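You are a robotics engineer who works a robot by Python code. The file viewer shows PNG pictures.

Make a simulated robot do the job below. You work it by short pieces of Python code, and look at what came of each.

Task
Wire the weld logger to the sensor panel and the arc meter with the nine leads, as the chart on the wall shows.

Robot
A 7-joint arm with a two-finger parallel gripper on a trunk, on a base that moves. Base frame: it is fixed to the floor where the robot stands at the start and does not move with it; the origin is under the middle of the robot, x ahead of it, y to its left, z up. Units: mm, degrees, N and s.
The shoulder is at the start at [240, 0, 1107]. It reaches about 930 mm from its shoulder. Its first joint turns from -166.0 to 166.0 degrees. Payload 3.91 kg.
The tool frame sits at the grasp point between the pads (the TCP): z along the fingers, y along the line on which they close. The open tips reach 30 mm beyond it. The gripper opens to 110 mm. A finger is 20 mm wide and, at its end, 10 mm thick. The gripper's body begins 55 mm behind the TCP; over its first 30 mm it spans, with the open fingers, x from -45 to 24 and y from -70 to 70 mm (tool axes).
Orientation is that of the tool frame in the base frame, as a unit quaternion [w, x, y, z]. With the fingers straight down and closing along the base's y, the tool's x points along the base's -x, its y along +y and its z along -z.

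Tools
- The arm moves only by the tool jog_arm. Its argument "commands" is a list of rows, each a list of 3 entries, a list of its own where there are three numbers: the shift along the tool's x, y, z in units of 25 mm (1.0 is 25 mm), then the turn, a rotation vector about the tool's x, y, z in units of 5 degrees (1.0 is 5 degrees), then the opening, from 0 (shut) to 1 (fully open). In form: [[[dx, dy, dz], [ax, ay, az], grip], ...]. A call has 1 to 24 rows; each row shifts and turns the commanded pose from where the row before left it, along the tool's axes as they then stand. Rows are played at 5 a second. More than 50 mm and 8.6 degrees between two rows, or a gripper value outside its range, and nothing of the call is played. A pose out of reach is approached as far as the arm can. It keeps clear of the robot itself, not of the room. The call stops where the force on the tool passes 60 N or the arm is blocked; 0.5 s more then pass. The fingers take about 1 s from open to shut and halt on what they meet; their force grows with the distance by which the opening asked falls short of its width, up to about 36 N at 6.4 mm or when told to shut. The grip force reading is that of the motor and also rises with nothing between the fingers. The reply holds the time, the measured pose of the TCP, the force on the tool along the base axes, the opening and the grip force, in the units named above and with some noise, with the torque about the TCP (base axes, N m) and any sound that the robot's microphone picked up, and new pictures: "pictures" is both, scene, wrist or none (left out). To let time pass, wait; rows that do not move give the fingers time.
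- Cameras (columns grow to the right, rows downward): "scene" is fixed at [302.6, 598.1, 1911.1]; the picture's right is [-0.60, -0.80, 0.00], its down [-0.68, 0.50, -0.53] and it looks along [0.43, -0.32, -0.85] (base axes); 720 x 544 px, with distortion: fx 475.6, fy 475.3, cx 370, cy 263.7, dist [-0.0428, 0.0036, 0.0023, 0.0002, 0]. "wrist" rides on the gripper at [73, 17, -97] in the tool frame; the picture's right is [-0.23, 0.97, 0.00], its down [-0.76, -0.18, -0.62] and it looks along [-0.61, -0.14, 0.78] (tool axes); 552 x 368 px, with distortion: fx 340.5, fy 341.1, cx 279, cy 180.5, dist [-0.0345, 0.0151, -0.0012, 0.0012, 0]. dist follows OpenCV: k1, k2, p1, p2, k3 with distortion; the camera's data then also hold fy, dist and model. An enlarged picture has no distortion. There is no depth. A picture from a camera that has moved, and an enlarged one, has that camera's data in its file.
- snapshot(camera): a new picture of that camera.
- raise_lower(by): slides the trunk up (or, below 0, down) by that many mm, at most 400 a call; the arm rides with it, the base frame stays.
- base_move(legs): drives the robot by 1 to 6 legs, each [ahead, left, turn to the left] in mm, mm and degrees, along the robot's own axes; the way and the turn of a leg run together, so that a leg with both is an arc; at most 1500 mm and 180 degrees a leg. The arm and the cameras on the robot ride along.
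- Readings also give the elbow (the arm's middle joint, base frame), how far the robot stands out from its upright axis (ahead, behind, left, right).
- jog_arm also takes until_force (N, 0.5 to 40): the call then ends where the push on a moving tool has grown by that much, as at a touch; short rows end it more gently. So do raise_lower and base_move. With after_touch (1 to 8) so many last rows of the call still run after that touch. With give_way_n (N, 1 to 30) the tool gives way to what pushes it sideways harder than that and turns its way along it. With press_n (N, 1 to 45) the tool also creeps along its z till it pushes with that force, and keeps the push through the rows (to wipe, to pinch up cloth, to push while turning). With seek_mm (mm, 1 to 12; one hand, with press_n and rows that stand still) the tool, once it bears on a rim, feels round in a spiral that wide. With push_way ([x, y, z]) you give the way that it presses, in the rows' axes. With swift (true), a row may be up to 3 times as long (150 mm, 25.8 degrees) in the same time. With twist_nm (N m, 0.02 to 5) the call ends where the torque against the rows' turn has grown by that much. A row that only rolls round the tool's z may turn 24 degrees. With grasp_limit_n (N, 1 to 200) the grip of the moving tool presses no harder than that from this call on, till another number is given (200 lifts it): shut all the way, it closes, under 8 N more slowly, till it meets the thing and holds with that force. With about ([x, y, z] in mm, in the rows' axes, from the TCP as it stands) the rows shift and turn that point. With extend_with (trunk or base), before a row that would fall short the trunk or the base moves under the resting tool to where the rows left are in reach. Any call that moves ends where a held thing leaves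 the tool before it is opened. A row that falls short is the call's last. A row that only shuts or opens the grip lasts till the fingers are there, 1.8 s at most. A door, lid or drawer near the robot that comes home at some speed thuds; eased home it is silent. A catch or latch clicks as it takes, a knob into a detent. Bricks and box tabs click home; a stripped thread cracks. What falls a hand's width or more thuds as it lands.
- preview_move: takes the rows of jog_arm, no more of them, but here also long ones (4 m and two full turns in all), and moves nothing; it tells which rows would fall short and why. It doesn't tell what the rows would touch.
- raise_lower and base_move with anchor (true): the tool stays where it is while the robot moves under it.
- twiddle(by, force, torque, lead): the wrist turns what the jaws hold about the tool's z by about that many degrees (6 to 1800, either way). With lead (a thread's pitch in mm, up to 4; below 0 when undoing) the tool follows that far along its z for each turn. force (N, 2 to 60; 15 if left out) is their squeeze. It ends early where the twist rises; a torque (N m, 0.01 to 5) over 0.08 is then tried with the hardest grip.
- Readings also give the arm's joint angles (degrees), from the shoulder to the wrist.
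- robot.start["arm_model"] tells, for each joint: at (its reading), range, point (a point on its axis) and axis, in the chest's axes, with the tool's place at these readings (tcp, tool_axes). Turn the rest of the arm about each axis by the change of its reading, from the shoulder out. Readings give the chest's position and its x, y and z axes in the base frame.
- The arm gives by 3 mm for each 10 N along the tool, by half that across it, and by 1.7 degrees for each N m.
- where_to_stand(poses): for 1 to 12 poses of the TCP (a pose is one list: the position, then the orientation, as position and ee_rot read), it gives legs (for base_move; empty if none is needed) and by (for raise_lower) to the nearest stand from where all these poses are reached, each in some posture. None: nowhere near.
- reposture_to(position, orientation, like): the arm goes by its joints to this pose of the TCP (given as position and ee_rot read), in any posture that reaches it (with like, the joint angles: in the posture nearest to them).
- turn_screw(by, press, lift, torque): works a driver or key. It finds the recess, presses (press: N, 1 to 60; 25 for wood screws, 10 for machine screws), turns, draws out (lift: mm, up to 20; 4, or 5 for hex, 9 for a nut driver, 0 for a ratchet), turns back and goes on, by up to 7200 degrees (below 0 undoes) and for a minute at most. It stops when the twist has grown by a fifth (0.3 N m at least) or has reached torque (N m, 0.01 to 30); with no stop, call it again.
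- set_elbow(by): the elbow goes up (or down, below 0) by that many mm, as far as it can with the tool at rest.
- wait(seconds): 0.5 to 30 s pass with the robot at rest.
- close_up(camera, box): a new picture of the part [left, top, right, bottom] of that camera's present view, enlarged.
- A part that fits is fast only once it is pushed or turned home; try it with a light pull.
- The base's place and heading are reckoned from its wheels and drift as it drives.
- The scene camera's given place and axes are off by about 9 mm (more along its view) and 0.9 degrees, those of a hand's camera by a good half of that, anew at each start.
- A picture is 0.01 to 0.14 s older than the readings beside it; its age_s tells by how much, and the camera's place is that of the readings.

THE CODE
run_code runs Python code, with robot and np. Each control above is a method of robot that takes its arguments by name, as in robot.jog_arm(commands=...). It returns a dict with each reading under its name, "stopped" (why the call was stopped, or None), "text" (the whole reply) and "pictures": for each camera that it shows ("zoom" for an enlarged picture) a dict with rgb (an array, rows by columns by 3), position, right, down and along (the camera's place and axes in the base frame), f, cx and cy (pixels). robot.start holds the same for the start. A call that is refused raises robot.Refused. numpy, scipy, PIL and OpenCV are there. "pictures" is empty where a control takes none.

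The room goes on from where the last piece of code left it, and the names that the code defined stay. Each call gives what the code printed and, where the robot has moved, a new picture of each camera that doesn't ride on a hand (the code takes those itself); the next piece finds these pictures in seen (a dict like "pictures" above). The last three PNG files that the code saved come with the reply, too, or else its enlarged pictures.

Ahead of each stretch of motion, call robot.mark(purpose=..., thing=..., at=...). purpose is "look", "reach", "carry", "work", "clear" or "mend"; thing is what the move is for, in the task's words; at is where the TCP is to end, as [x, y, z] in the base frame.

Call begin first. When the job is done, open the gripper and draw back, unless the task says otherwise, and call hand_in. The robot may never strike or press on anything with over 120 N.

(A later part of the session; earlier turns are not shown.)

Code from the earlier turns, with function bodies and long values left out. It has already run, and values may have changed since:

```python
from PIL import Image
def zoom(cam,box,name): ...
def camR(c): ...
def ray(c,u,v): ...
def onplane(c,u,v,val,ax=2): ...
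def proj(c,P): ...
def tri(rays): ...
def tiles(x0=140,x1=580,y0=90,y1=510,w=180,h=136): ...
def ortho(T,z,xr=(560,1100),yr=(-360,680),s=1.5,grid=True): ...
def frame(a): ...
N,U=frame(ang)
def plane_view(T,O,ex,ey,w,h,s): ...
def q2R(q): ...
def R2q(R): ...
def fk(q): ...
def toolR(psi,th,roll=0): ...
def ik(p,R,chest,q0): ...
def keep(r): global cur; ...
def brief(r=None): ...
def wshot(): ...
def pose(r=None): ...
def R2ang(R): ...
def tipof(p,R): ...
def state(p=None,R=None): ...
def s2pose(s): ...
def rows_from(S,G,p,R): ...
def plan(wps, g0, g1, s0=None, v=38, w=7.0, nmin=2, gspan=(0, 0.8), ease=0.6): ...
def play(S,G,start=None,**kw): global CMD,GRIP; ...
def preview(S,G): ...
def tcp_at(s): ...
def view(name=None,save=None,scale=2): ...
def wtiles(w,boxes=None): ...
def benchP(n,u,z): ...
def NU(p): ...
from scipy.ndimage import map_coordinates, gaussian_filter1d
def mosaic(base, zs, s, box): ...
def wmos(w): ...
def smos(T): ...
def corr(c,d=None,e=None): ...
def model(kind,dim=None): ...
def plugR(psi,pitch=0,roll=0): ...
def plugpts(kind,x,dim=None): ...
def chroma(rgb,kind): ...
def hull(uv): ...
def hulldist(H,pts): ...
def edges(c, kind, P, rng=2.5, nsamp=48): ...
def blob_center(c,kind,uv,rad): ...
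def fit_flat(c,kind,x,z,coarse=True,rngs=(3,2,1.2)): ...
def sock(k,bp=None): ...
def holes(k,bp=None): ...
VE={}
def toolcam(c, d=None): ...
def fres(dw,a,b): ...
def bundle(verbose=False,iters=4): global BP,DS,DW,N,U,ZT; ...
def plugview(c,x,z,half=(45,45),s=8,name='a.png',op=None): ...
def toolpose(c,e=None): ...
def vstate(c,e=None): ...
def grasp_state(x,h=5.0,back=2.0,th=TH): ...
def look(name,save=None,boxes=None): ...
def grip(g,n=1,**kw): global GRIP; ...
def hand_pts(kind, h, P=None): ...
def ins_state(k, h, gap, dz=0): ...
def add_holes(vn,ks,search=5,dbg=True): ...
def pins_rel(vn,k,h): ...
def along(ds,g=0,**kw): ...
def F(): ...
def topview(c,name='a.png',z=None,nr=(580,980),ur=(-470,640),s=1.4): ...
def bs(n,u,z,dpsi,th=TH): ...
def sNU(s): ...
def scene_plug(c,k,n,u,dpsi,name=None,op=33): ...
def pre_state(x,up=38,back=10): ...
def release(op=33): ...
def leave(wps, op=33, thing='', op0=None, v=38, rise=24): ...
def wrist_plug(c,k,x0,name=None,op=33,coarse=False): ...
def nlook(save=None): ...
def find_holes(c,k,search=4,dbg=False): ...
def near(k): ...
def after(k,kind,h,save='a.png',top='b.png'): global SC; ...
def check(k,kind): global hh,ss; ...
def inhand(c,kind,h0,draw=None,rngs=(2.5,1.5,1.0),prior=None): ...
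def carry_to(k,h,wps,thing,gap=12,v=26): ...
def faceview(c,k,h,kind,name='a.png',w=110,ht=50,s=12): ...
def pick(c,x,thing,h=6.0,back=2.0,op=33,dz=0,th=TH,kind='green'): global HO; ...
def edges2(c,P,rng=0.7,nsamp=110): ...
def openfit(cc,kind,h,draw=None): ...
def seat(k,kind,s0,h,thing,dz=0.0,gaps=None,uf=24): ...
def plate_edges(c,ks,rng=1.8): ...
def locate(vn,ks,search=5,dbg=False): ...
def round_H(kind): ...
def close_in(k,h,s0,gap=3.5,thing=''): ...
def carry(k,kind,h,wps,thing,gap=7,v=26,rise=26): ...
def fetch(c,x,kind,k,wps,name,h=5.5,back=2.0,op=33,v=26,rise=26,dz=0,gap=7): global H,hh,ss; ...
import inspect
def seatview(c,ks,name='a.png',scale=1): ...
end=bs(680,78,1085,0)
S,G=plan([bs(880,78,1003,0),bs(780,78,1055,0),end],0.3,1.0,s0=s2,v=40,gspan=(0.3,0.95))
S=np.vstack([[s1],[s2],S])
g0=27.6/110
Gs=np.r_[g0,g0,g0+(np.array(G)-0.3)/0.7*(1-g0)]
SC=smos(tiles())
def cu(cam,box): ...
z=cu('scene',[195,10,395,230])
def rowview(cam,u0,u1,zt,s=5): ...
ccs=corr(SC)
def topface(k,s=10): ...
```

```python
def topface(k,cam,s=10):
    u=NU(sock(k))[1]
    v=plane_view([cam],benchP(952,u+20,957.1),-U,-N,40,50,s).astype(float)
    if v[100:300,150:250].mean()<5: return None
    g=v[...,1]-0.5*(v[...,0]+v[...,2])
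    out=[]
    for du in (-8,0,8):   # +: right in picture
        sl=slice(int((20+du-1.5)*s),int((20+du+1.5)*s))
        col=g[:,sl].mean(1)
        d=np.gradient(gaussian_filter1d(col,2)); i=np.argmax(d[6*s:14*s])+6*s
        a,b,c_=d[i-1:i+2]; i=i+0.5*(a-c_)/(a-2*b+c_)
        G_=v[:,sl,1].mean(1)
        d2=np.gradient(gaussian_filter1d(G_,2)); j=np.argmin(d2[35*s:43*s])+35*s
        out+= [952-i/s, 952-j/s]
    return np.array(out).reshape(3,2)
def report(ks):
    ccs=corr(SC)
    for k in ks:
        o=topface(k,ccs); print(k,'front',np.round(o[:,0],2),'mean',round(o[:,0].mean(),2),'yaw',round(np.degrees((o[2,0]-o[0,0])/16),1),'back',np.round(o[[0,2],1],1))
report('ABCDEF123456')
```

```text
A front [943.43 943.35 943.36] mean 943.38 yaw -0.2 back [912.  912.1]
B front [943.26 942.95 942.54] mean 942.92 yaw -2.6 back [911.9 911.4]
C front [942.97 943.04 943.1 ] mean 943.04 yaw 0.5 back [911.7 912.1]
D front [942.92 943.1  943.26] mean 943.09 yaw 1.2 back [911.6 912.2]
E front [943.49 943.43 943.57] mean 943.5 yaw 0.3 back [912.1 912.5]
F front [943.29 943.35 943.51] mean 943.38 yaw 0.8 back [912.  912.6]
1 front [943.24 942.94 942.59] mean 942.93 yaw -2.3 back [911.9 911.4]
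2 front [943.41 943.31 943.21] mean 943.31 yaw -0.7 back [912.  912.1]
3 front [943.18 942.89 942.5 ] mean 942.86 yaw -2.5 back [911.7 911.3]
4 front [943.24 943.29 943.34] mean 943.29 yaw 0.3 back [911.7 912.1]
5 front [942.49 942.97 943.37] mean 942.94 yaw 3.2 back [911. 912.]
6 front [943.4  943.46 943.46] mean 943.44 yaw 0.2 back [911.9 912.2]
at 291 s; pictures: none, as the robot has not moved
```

```python
u5=NU(sock('5'))[1]
hov=bs(894,u5-1.5,970,0)
robot.mark(purpose='mend',thing='plug in logger 5, nudged crooked',at=tcp_at(bs(902,u5-1.5,945.5,0)))
S,G=plan([bs(790,55,1045,0),bs(868,u5,1000,0),hov],1.0,16/110,v=36,gspan=(0,0.75))
print(np.round([sNU(s)[:4] for s in S]).tolist(),np.round(G,2))
r=play(S,G); brief()
c=nlook(); locate(c['name'],near('5')); ss=vstate(c,VE.get(c['name'])); print(sNU(ss),sNU(state()),u5)
seatview(c,['3','4','5','6'],'a.png')
```

```text
[[690.0, 75.0, 1084.0, -0.0], [721.0, 69.0, 1074.0, -0.0], [750.0, 63.0, 1062.0, -0.0], [780.0, 57.0, 1050.0, -0.0], [809.0, 51.0, 1036.0, 0.0], [837.0, 46.0, 1021.0, 0.0], [864.0, 41.0, 1004.0, 0.0], [886.0, 39.0, 980.0, 0.0], [894.0, 39.0, 970.0, 0.0]] [0.87 0.75 0.62 0.49 0.37 0.24 0.15 0.15 0.15]
{'t': 292.7, 'stopped': None, 'position': [864.3, 186.9, 995.8], 'contact_force': [-0.2, 0.0, 0.5], 'torque': [-0.02, -0.02, 0.01], 'opening': 15.5, 'grasp_force': 0.1, 'joint angles': [-50.5, 100.7, 86.8, 105.2, -83.1, -81.9, -66.0], 'elbow': [564.9, 452.6, 1183.6]}
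located [-0.56 -0.34  0.52  0.07  0.04 -0.1   0.12] holes 0 edge pts 104 med 0.02
[893.4   38.48 969.14   0.05  19.73   0.11] [893.51  39.76 967.56  -0.1   19.74  -0.14] 40.24111801488132
at 293 s; pictures: scene, a.png
```

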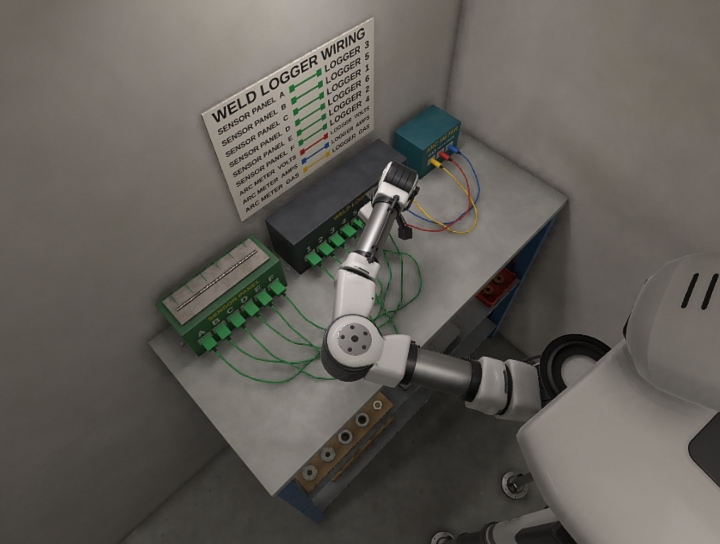

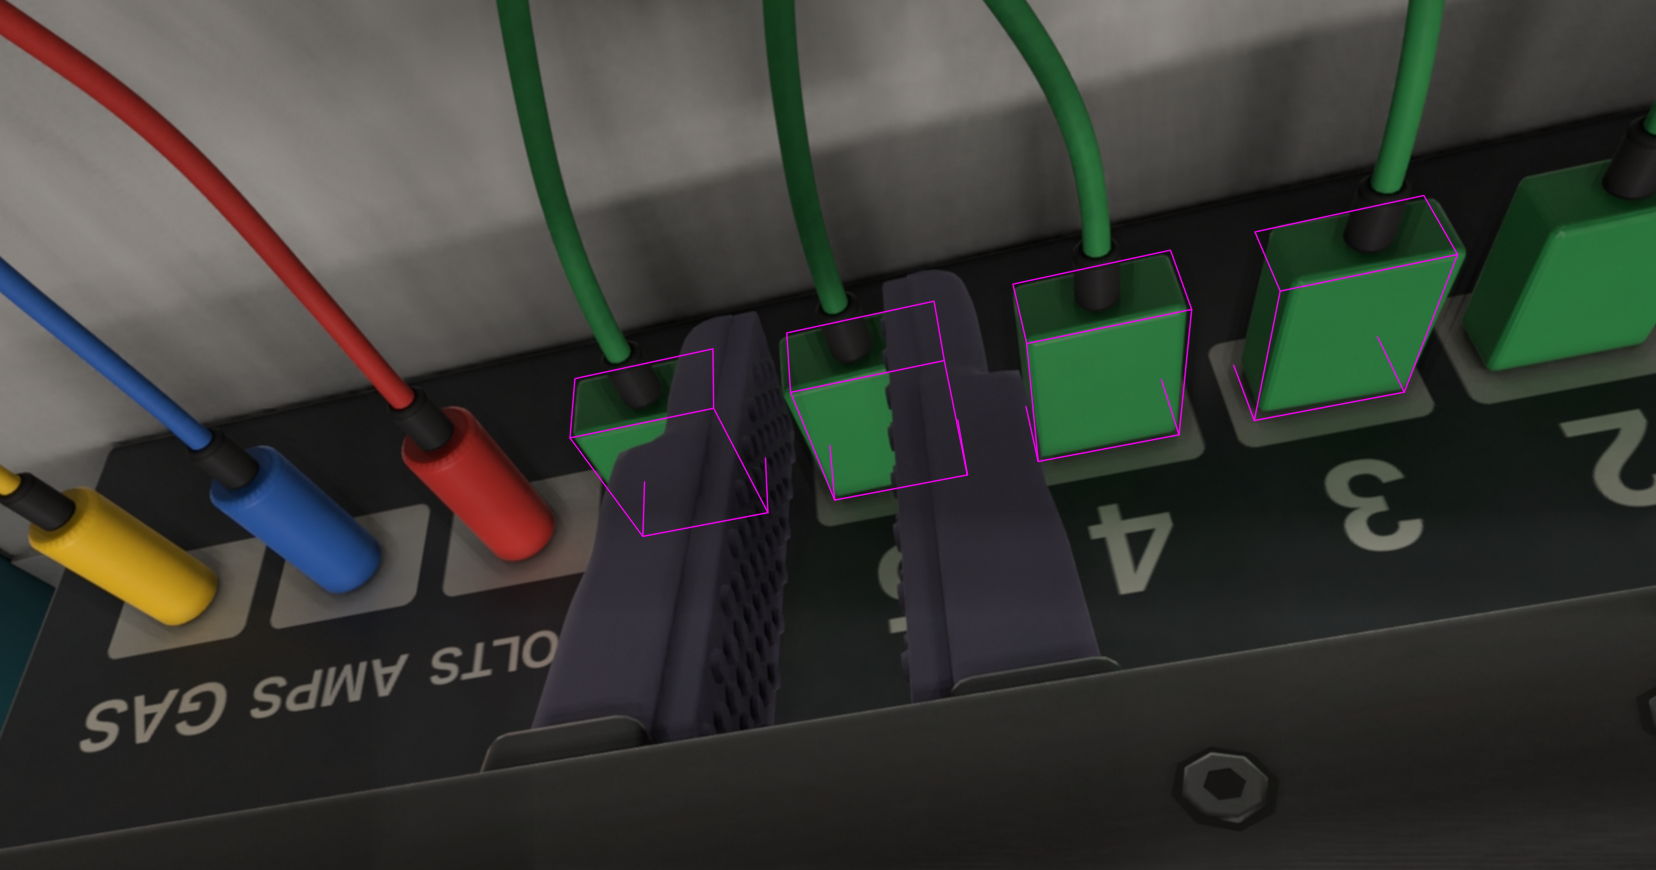

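```python
def press_back(k,ss,du):
    u=NU(sock(k))[1]+du
    S=[bs(n,u,z,0) for n,z in [(894.5,962),(895,955),(896,949),(898,946.3),(900.5,946),(902.5,946),(904,946),(905.5,946),(907,946)]]
    r=play(np.array(S),[16/110]*len(S),start=ss,until_force=14)
    print(r['stopped'], np.round(F(),1), sNU(state())); print([l for l in r['text'].split('\n') if 'heard' in l or 'sound' in l][:2])
    return r
r=press_back('5',ss,-1.2); print(r['text'][:600])
c=nlook(); locate(c['name'],near('5')); ss=vstate(c,VE.get(c['name'])); print(sNU(ss))
seatview(c,['3','4','5','6'],'a.png')
```

```text
None [-10.3   0.1   0.1] [903.84  39.02 945.06  -0.1   19.74  -0.14]
[]
t: 295.1
position: [874.6, 187.9, 973.3]
ee_rot: [0.171, -0.082, 0.982, 0.013]
contact_force: [-10.2, -1.6, 0.1]
torque: [-0.05, 0.3, -0.01]
opening: 15.5
grasp_force: 0.1
joint angles: [-49.6, 99.0, 89.5, 103.8, -81.0, -79.8, -65.6]
elbow: [568.8, 447.4, 1170.3]
joints allow a turn about the tool's z of: [230.0, -110.0]
trunk travel left (down, up): [-628.0, 55.0]
robot x, y, heading: [72.7, 197.2, -0.1]
stands out: [829.0, 340.0, 340.0, 340.0]
chest position: [208.8, 199.4, 1114.3]
chest axes: [[1.0, -0.0002, 0.0009], [0.0002, 1.0, 0.0001], [-0.0009, -0.0001, 1.0]]
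located [ 0.41 -0.97 -0.32  0.07 -0.04 -0.01  0.12] holes 0 edge pts 99 med 0.02
[903.08  38.41 945.39   0.01  19.89   0.09]
at 295 s; pictures: scene, a.png
```

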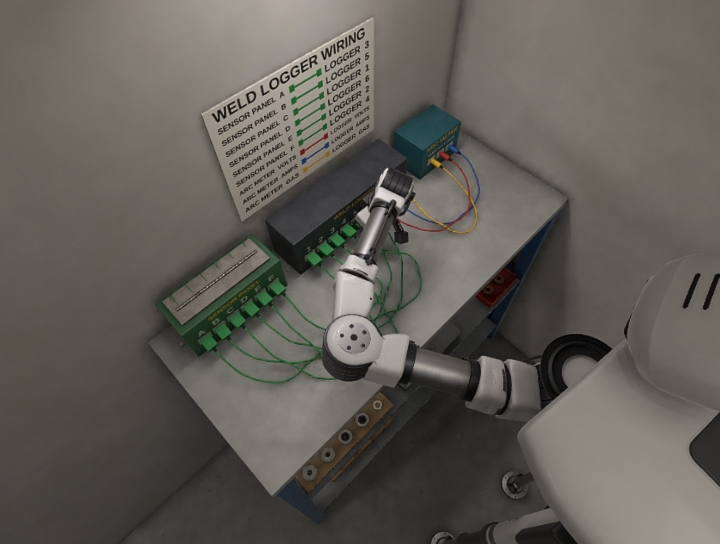

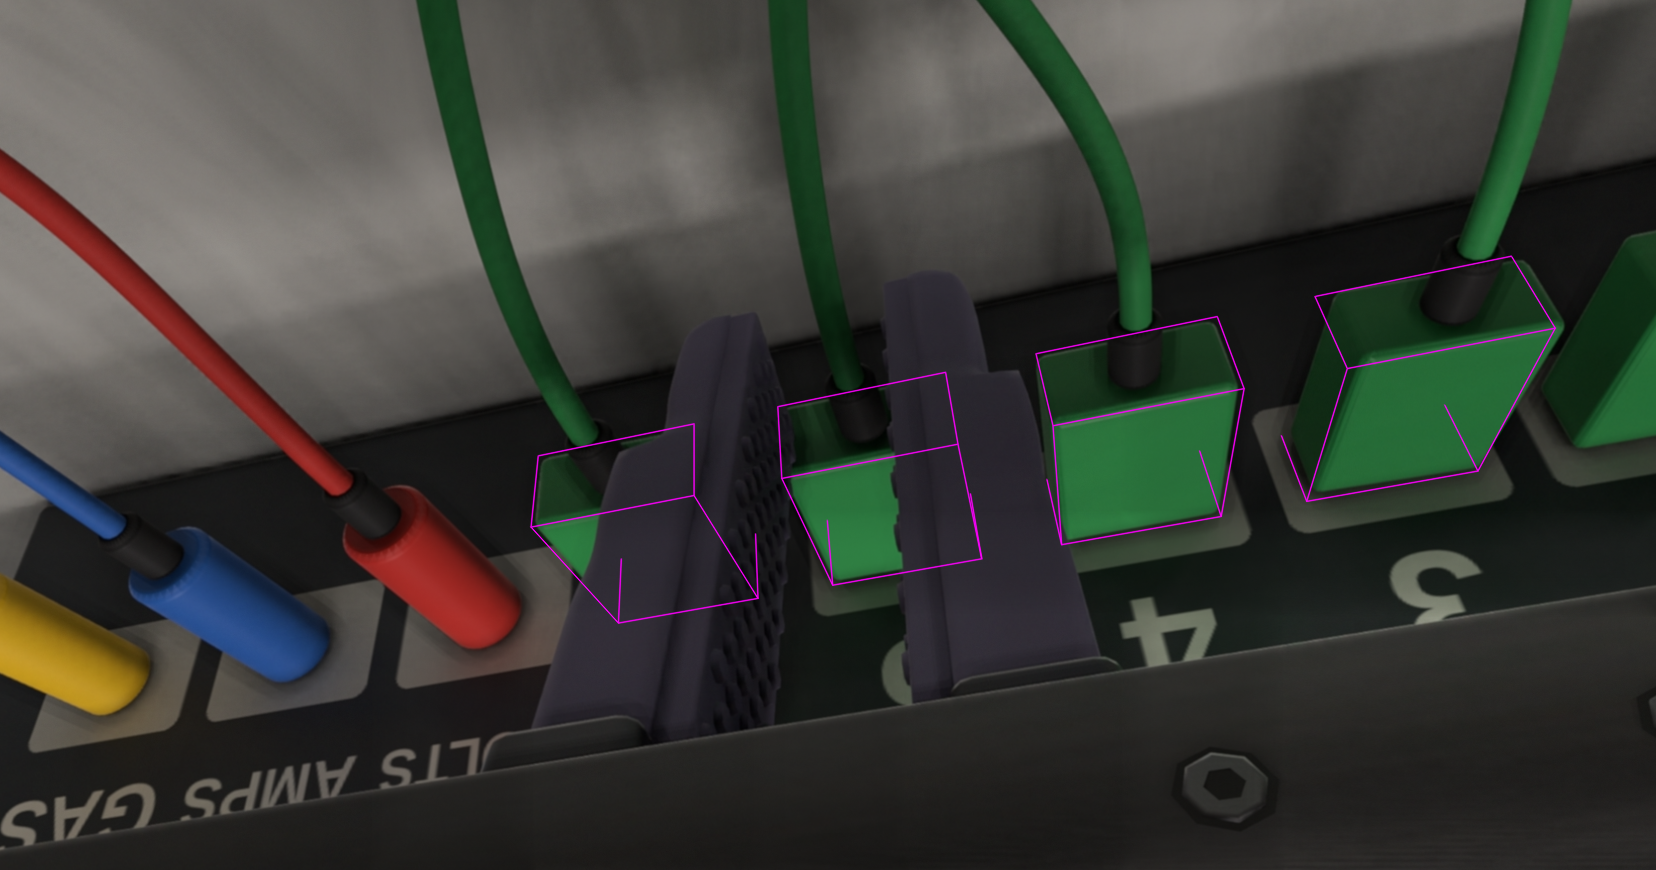

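```python
s0=ss.copy()
def off(dn,dz): 
    s=s0.copy(); s[:3]+=N*dn; s[2]+=dz; return s
r=play(np.array([off(1.2,0),off(2.4,0)]),[16/110]*2,start=s0,until_force=9)
print(r['stopped'],np.round(F(),1),[l for l in r['text'].split('\n') if 'snap' in l or 'heard' in l])
robot.mark(purpose='clear',thing='plug in logger 5',at=tcp_at(off(-9,25)))
r=play(np.array([off(-6,0),off(-9,9),off(-10,25)]),[16/110]*3,start=off(4.5,0))
print(r['stopped'],np.round(F(),1),[l for l in r['text'].split('\n') if 'snap' in l or 'heard' in l], sNU(state()))
c=nlook(); locate(c['name'],near('5')); ss=vstate(c,VE.get(c['name'])); print(sNU(ss))
seatview(c,['2','3','4','5','6'],'a.png')
```

```text
None [-16.5  -0.5  -0.2] []
None [ 0.  -0.3 -0.2] [] [895.58  39.25 970.55   0.06  20.23   0.02]
located [ 0.21  0.47 -1.85  0.1   0.02  0.02  0.12] holes 0 edge pts 109 med 0.025
[895.07  38.68 969.83  -0.02  20.38   0.1 ]
at 297 s; pictures: scene, a.png
```

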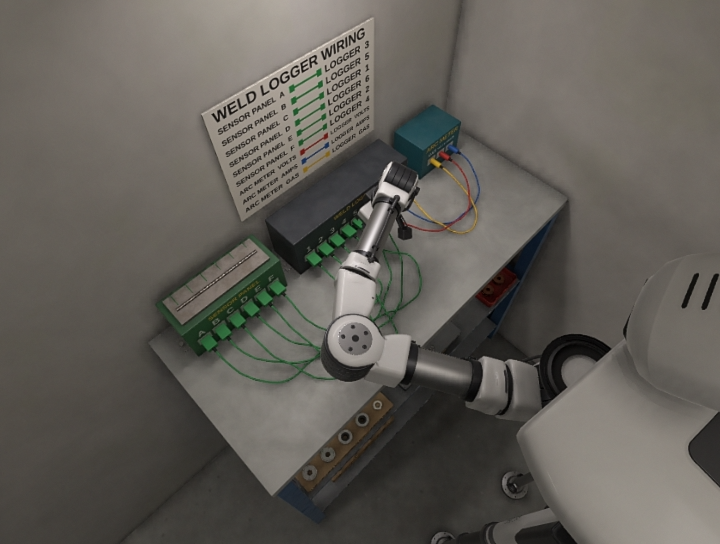

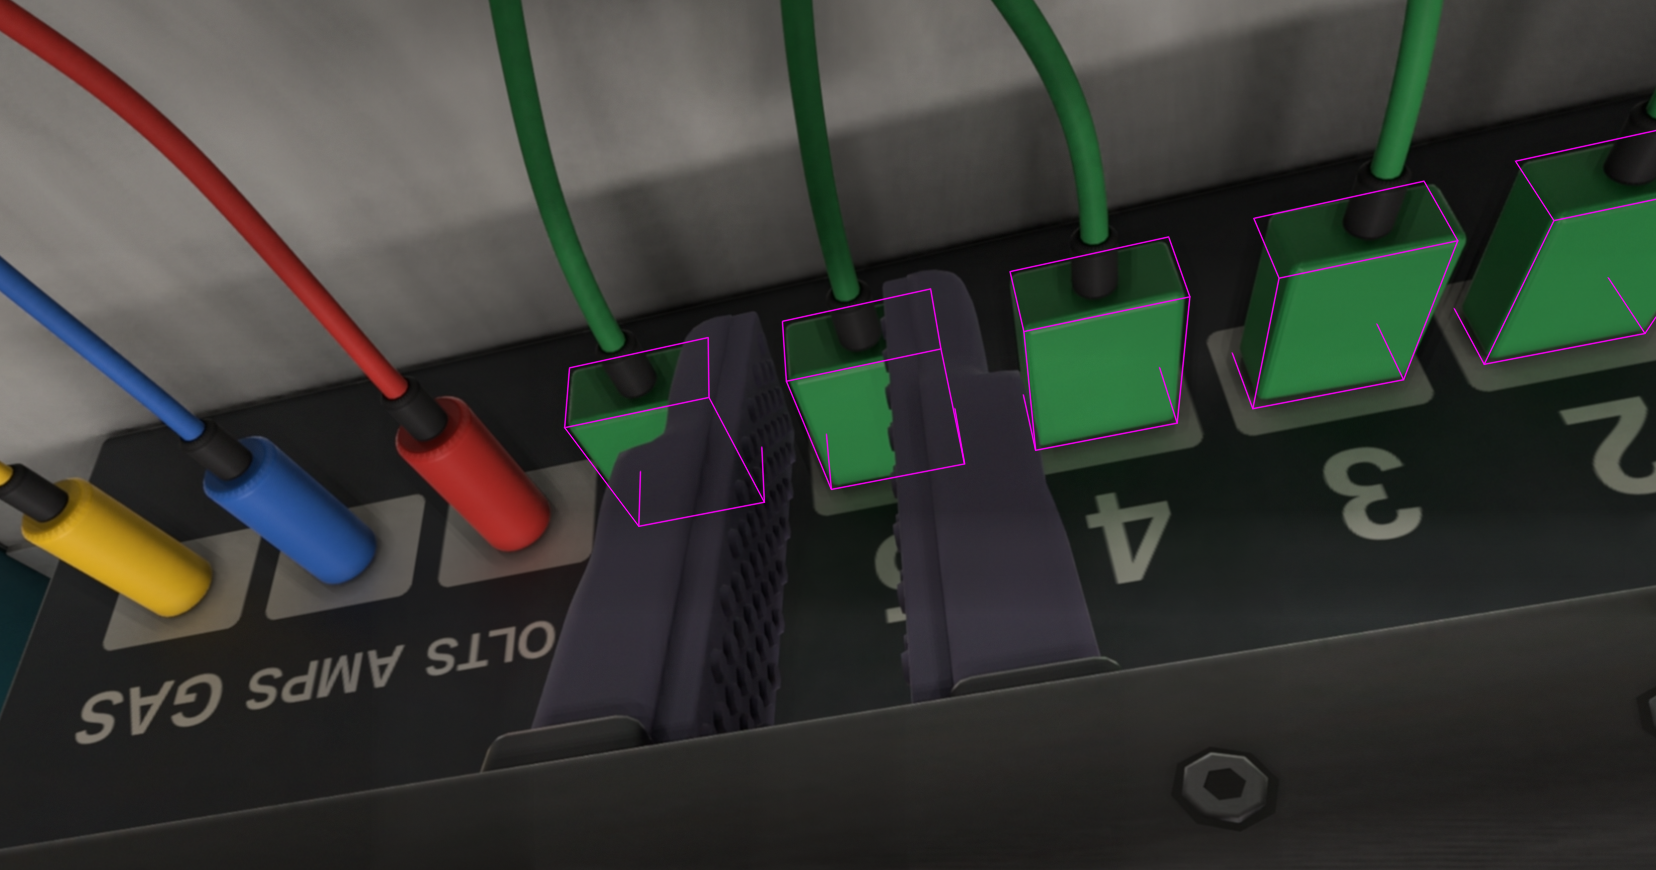

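```python
end=bs(680,60,1085,0)
robot.mark(purpose='clear',thing='wired logger',at=tcp_at(end))
S,G=plan([bs(868,41,1002,0),bs(780,50,1055,0),end],16/110,1.0,v=40,gspan=(0.2,0.95))
r=play(S,G); brief()
SC=smos(tiles()); topview(SC,'b.png'); report('ABCDEF123456')
topview(SC,'a.png',z=954,nr=(885,965),ur=(-350,530),s=1.9)
```

```text
{'t': 298.9, 'stopped': None, 'position': [649.1, 171.3, 1111.4], 'contact_force': [-0.2, -0.2, 0.5], 'torque': [-0.03, 0.02, -0.01], 'opening': 110.4, 'grasp_force': 0.0, 'joint angles': [-68.1, 110.1, 58.2, 135.6, -106.6, -93.8, -83.1], 'elbow': [461.8, 494.6, 1246.0]}
A front [943.34 943.36 943.36] mean 943.35 yaw 0.1 back [912.  912.1]
B front [943.21 942.9  942.66] mean 942.93 yaw -2.0 back [911.8 911.5]
C front [943.02 943.   943.12] mean 943.05 yaw 0.3 back [911.7 912. ]
D front [942.9  943.03 943.2 ] mean 943.05 yaw 1.1 back [911.6 912.2]
E front [943.33 943.48 943.63] mean 943.48 yaw 1.1 back [912.1 912.5]
F front [943.24 943.33 943.5 ] mean 943.36 yaw 0.9 back [912.  912.5]
1 front [943.21 942.95 942.54] mean 942.9 yaw -2.4 back [911.9 911.4]
2 front [943.36 943.38 943.33] mean 943.36 yaw -0.1 back [912.  912.1]
3 front [943.23 942.81 942.46] mean 942.83 yaw -2.8 back [911.7 911.3]
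4 front [943.19 943.27 943.34] mean 943.27 yaw 0.5 back [911.7 912.1]
5 front [943.49 943.48 943.57] mean 943.51 yaw 0.3 back [912.  912.4]
6 front [943.53 943.44 943.59] mean 943.52 yaw 0.2 back [911.9 912.3]
at 299 s; pictures: scene, b.png, a.png
```

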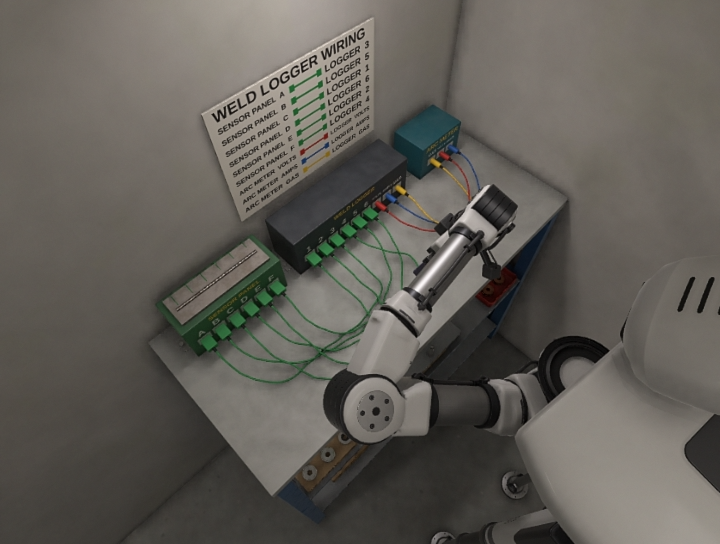

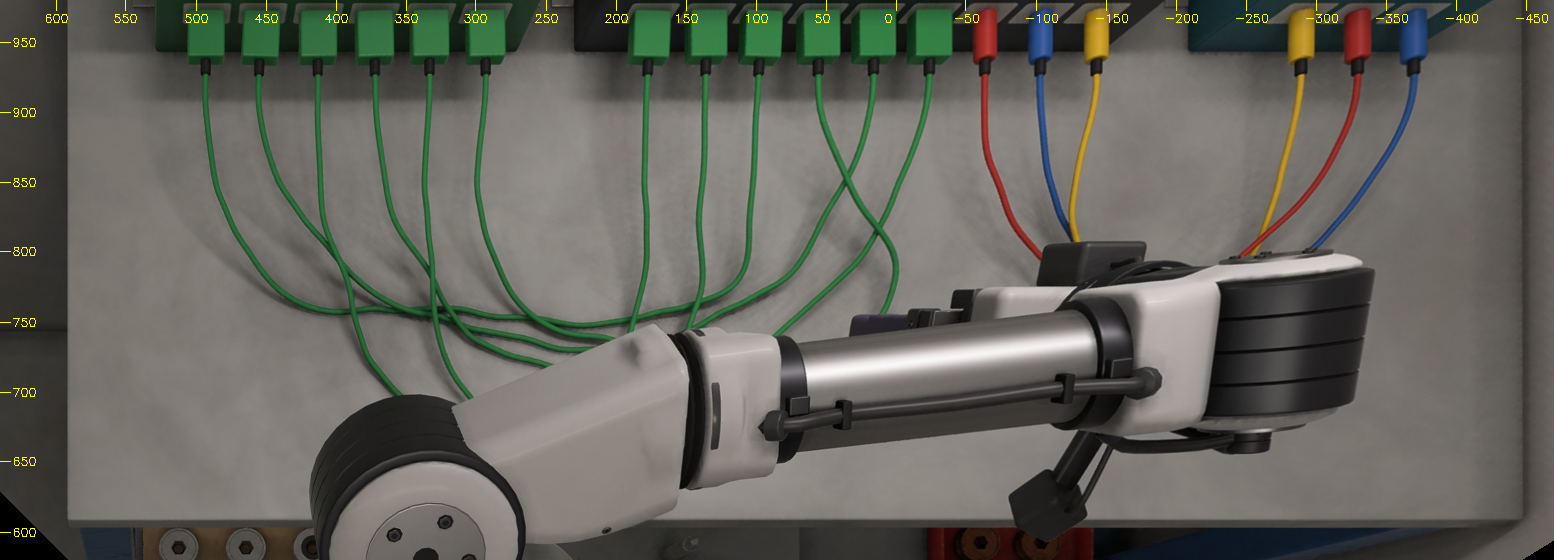

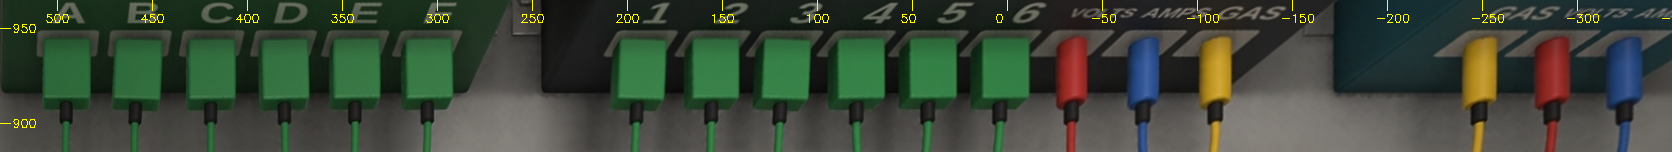

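Request:
hand_in()

```text
Handed in.
```

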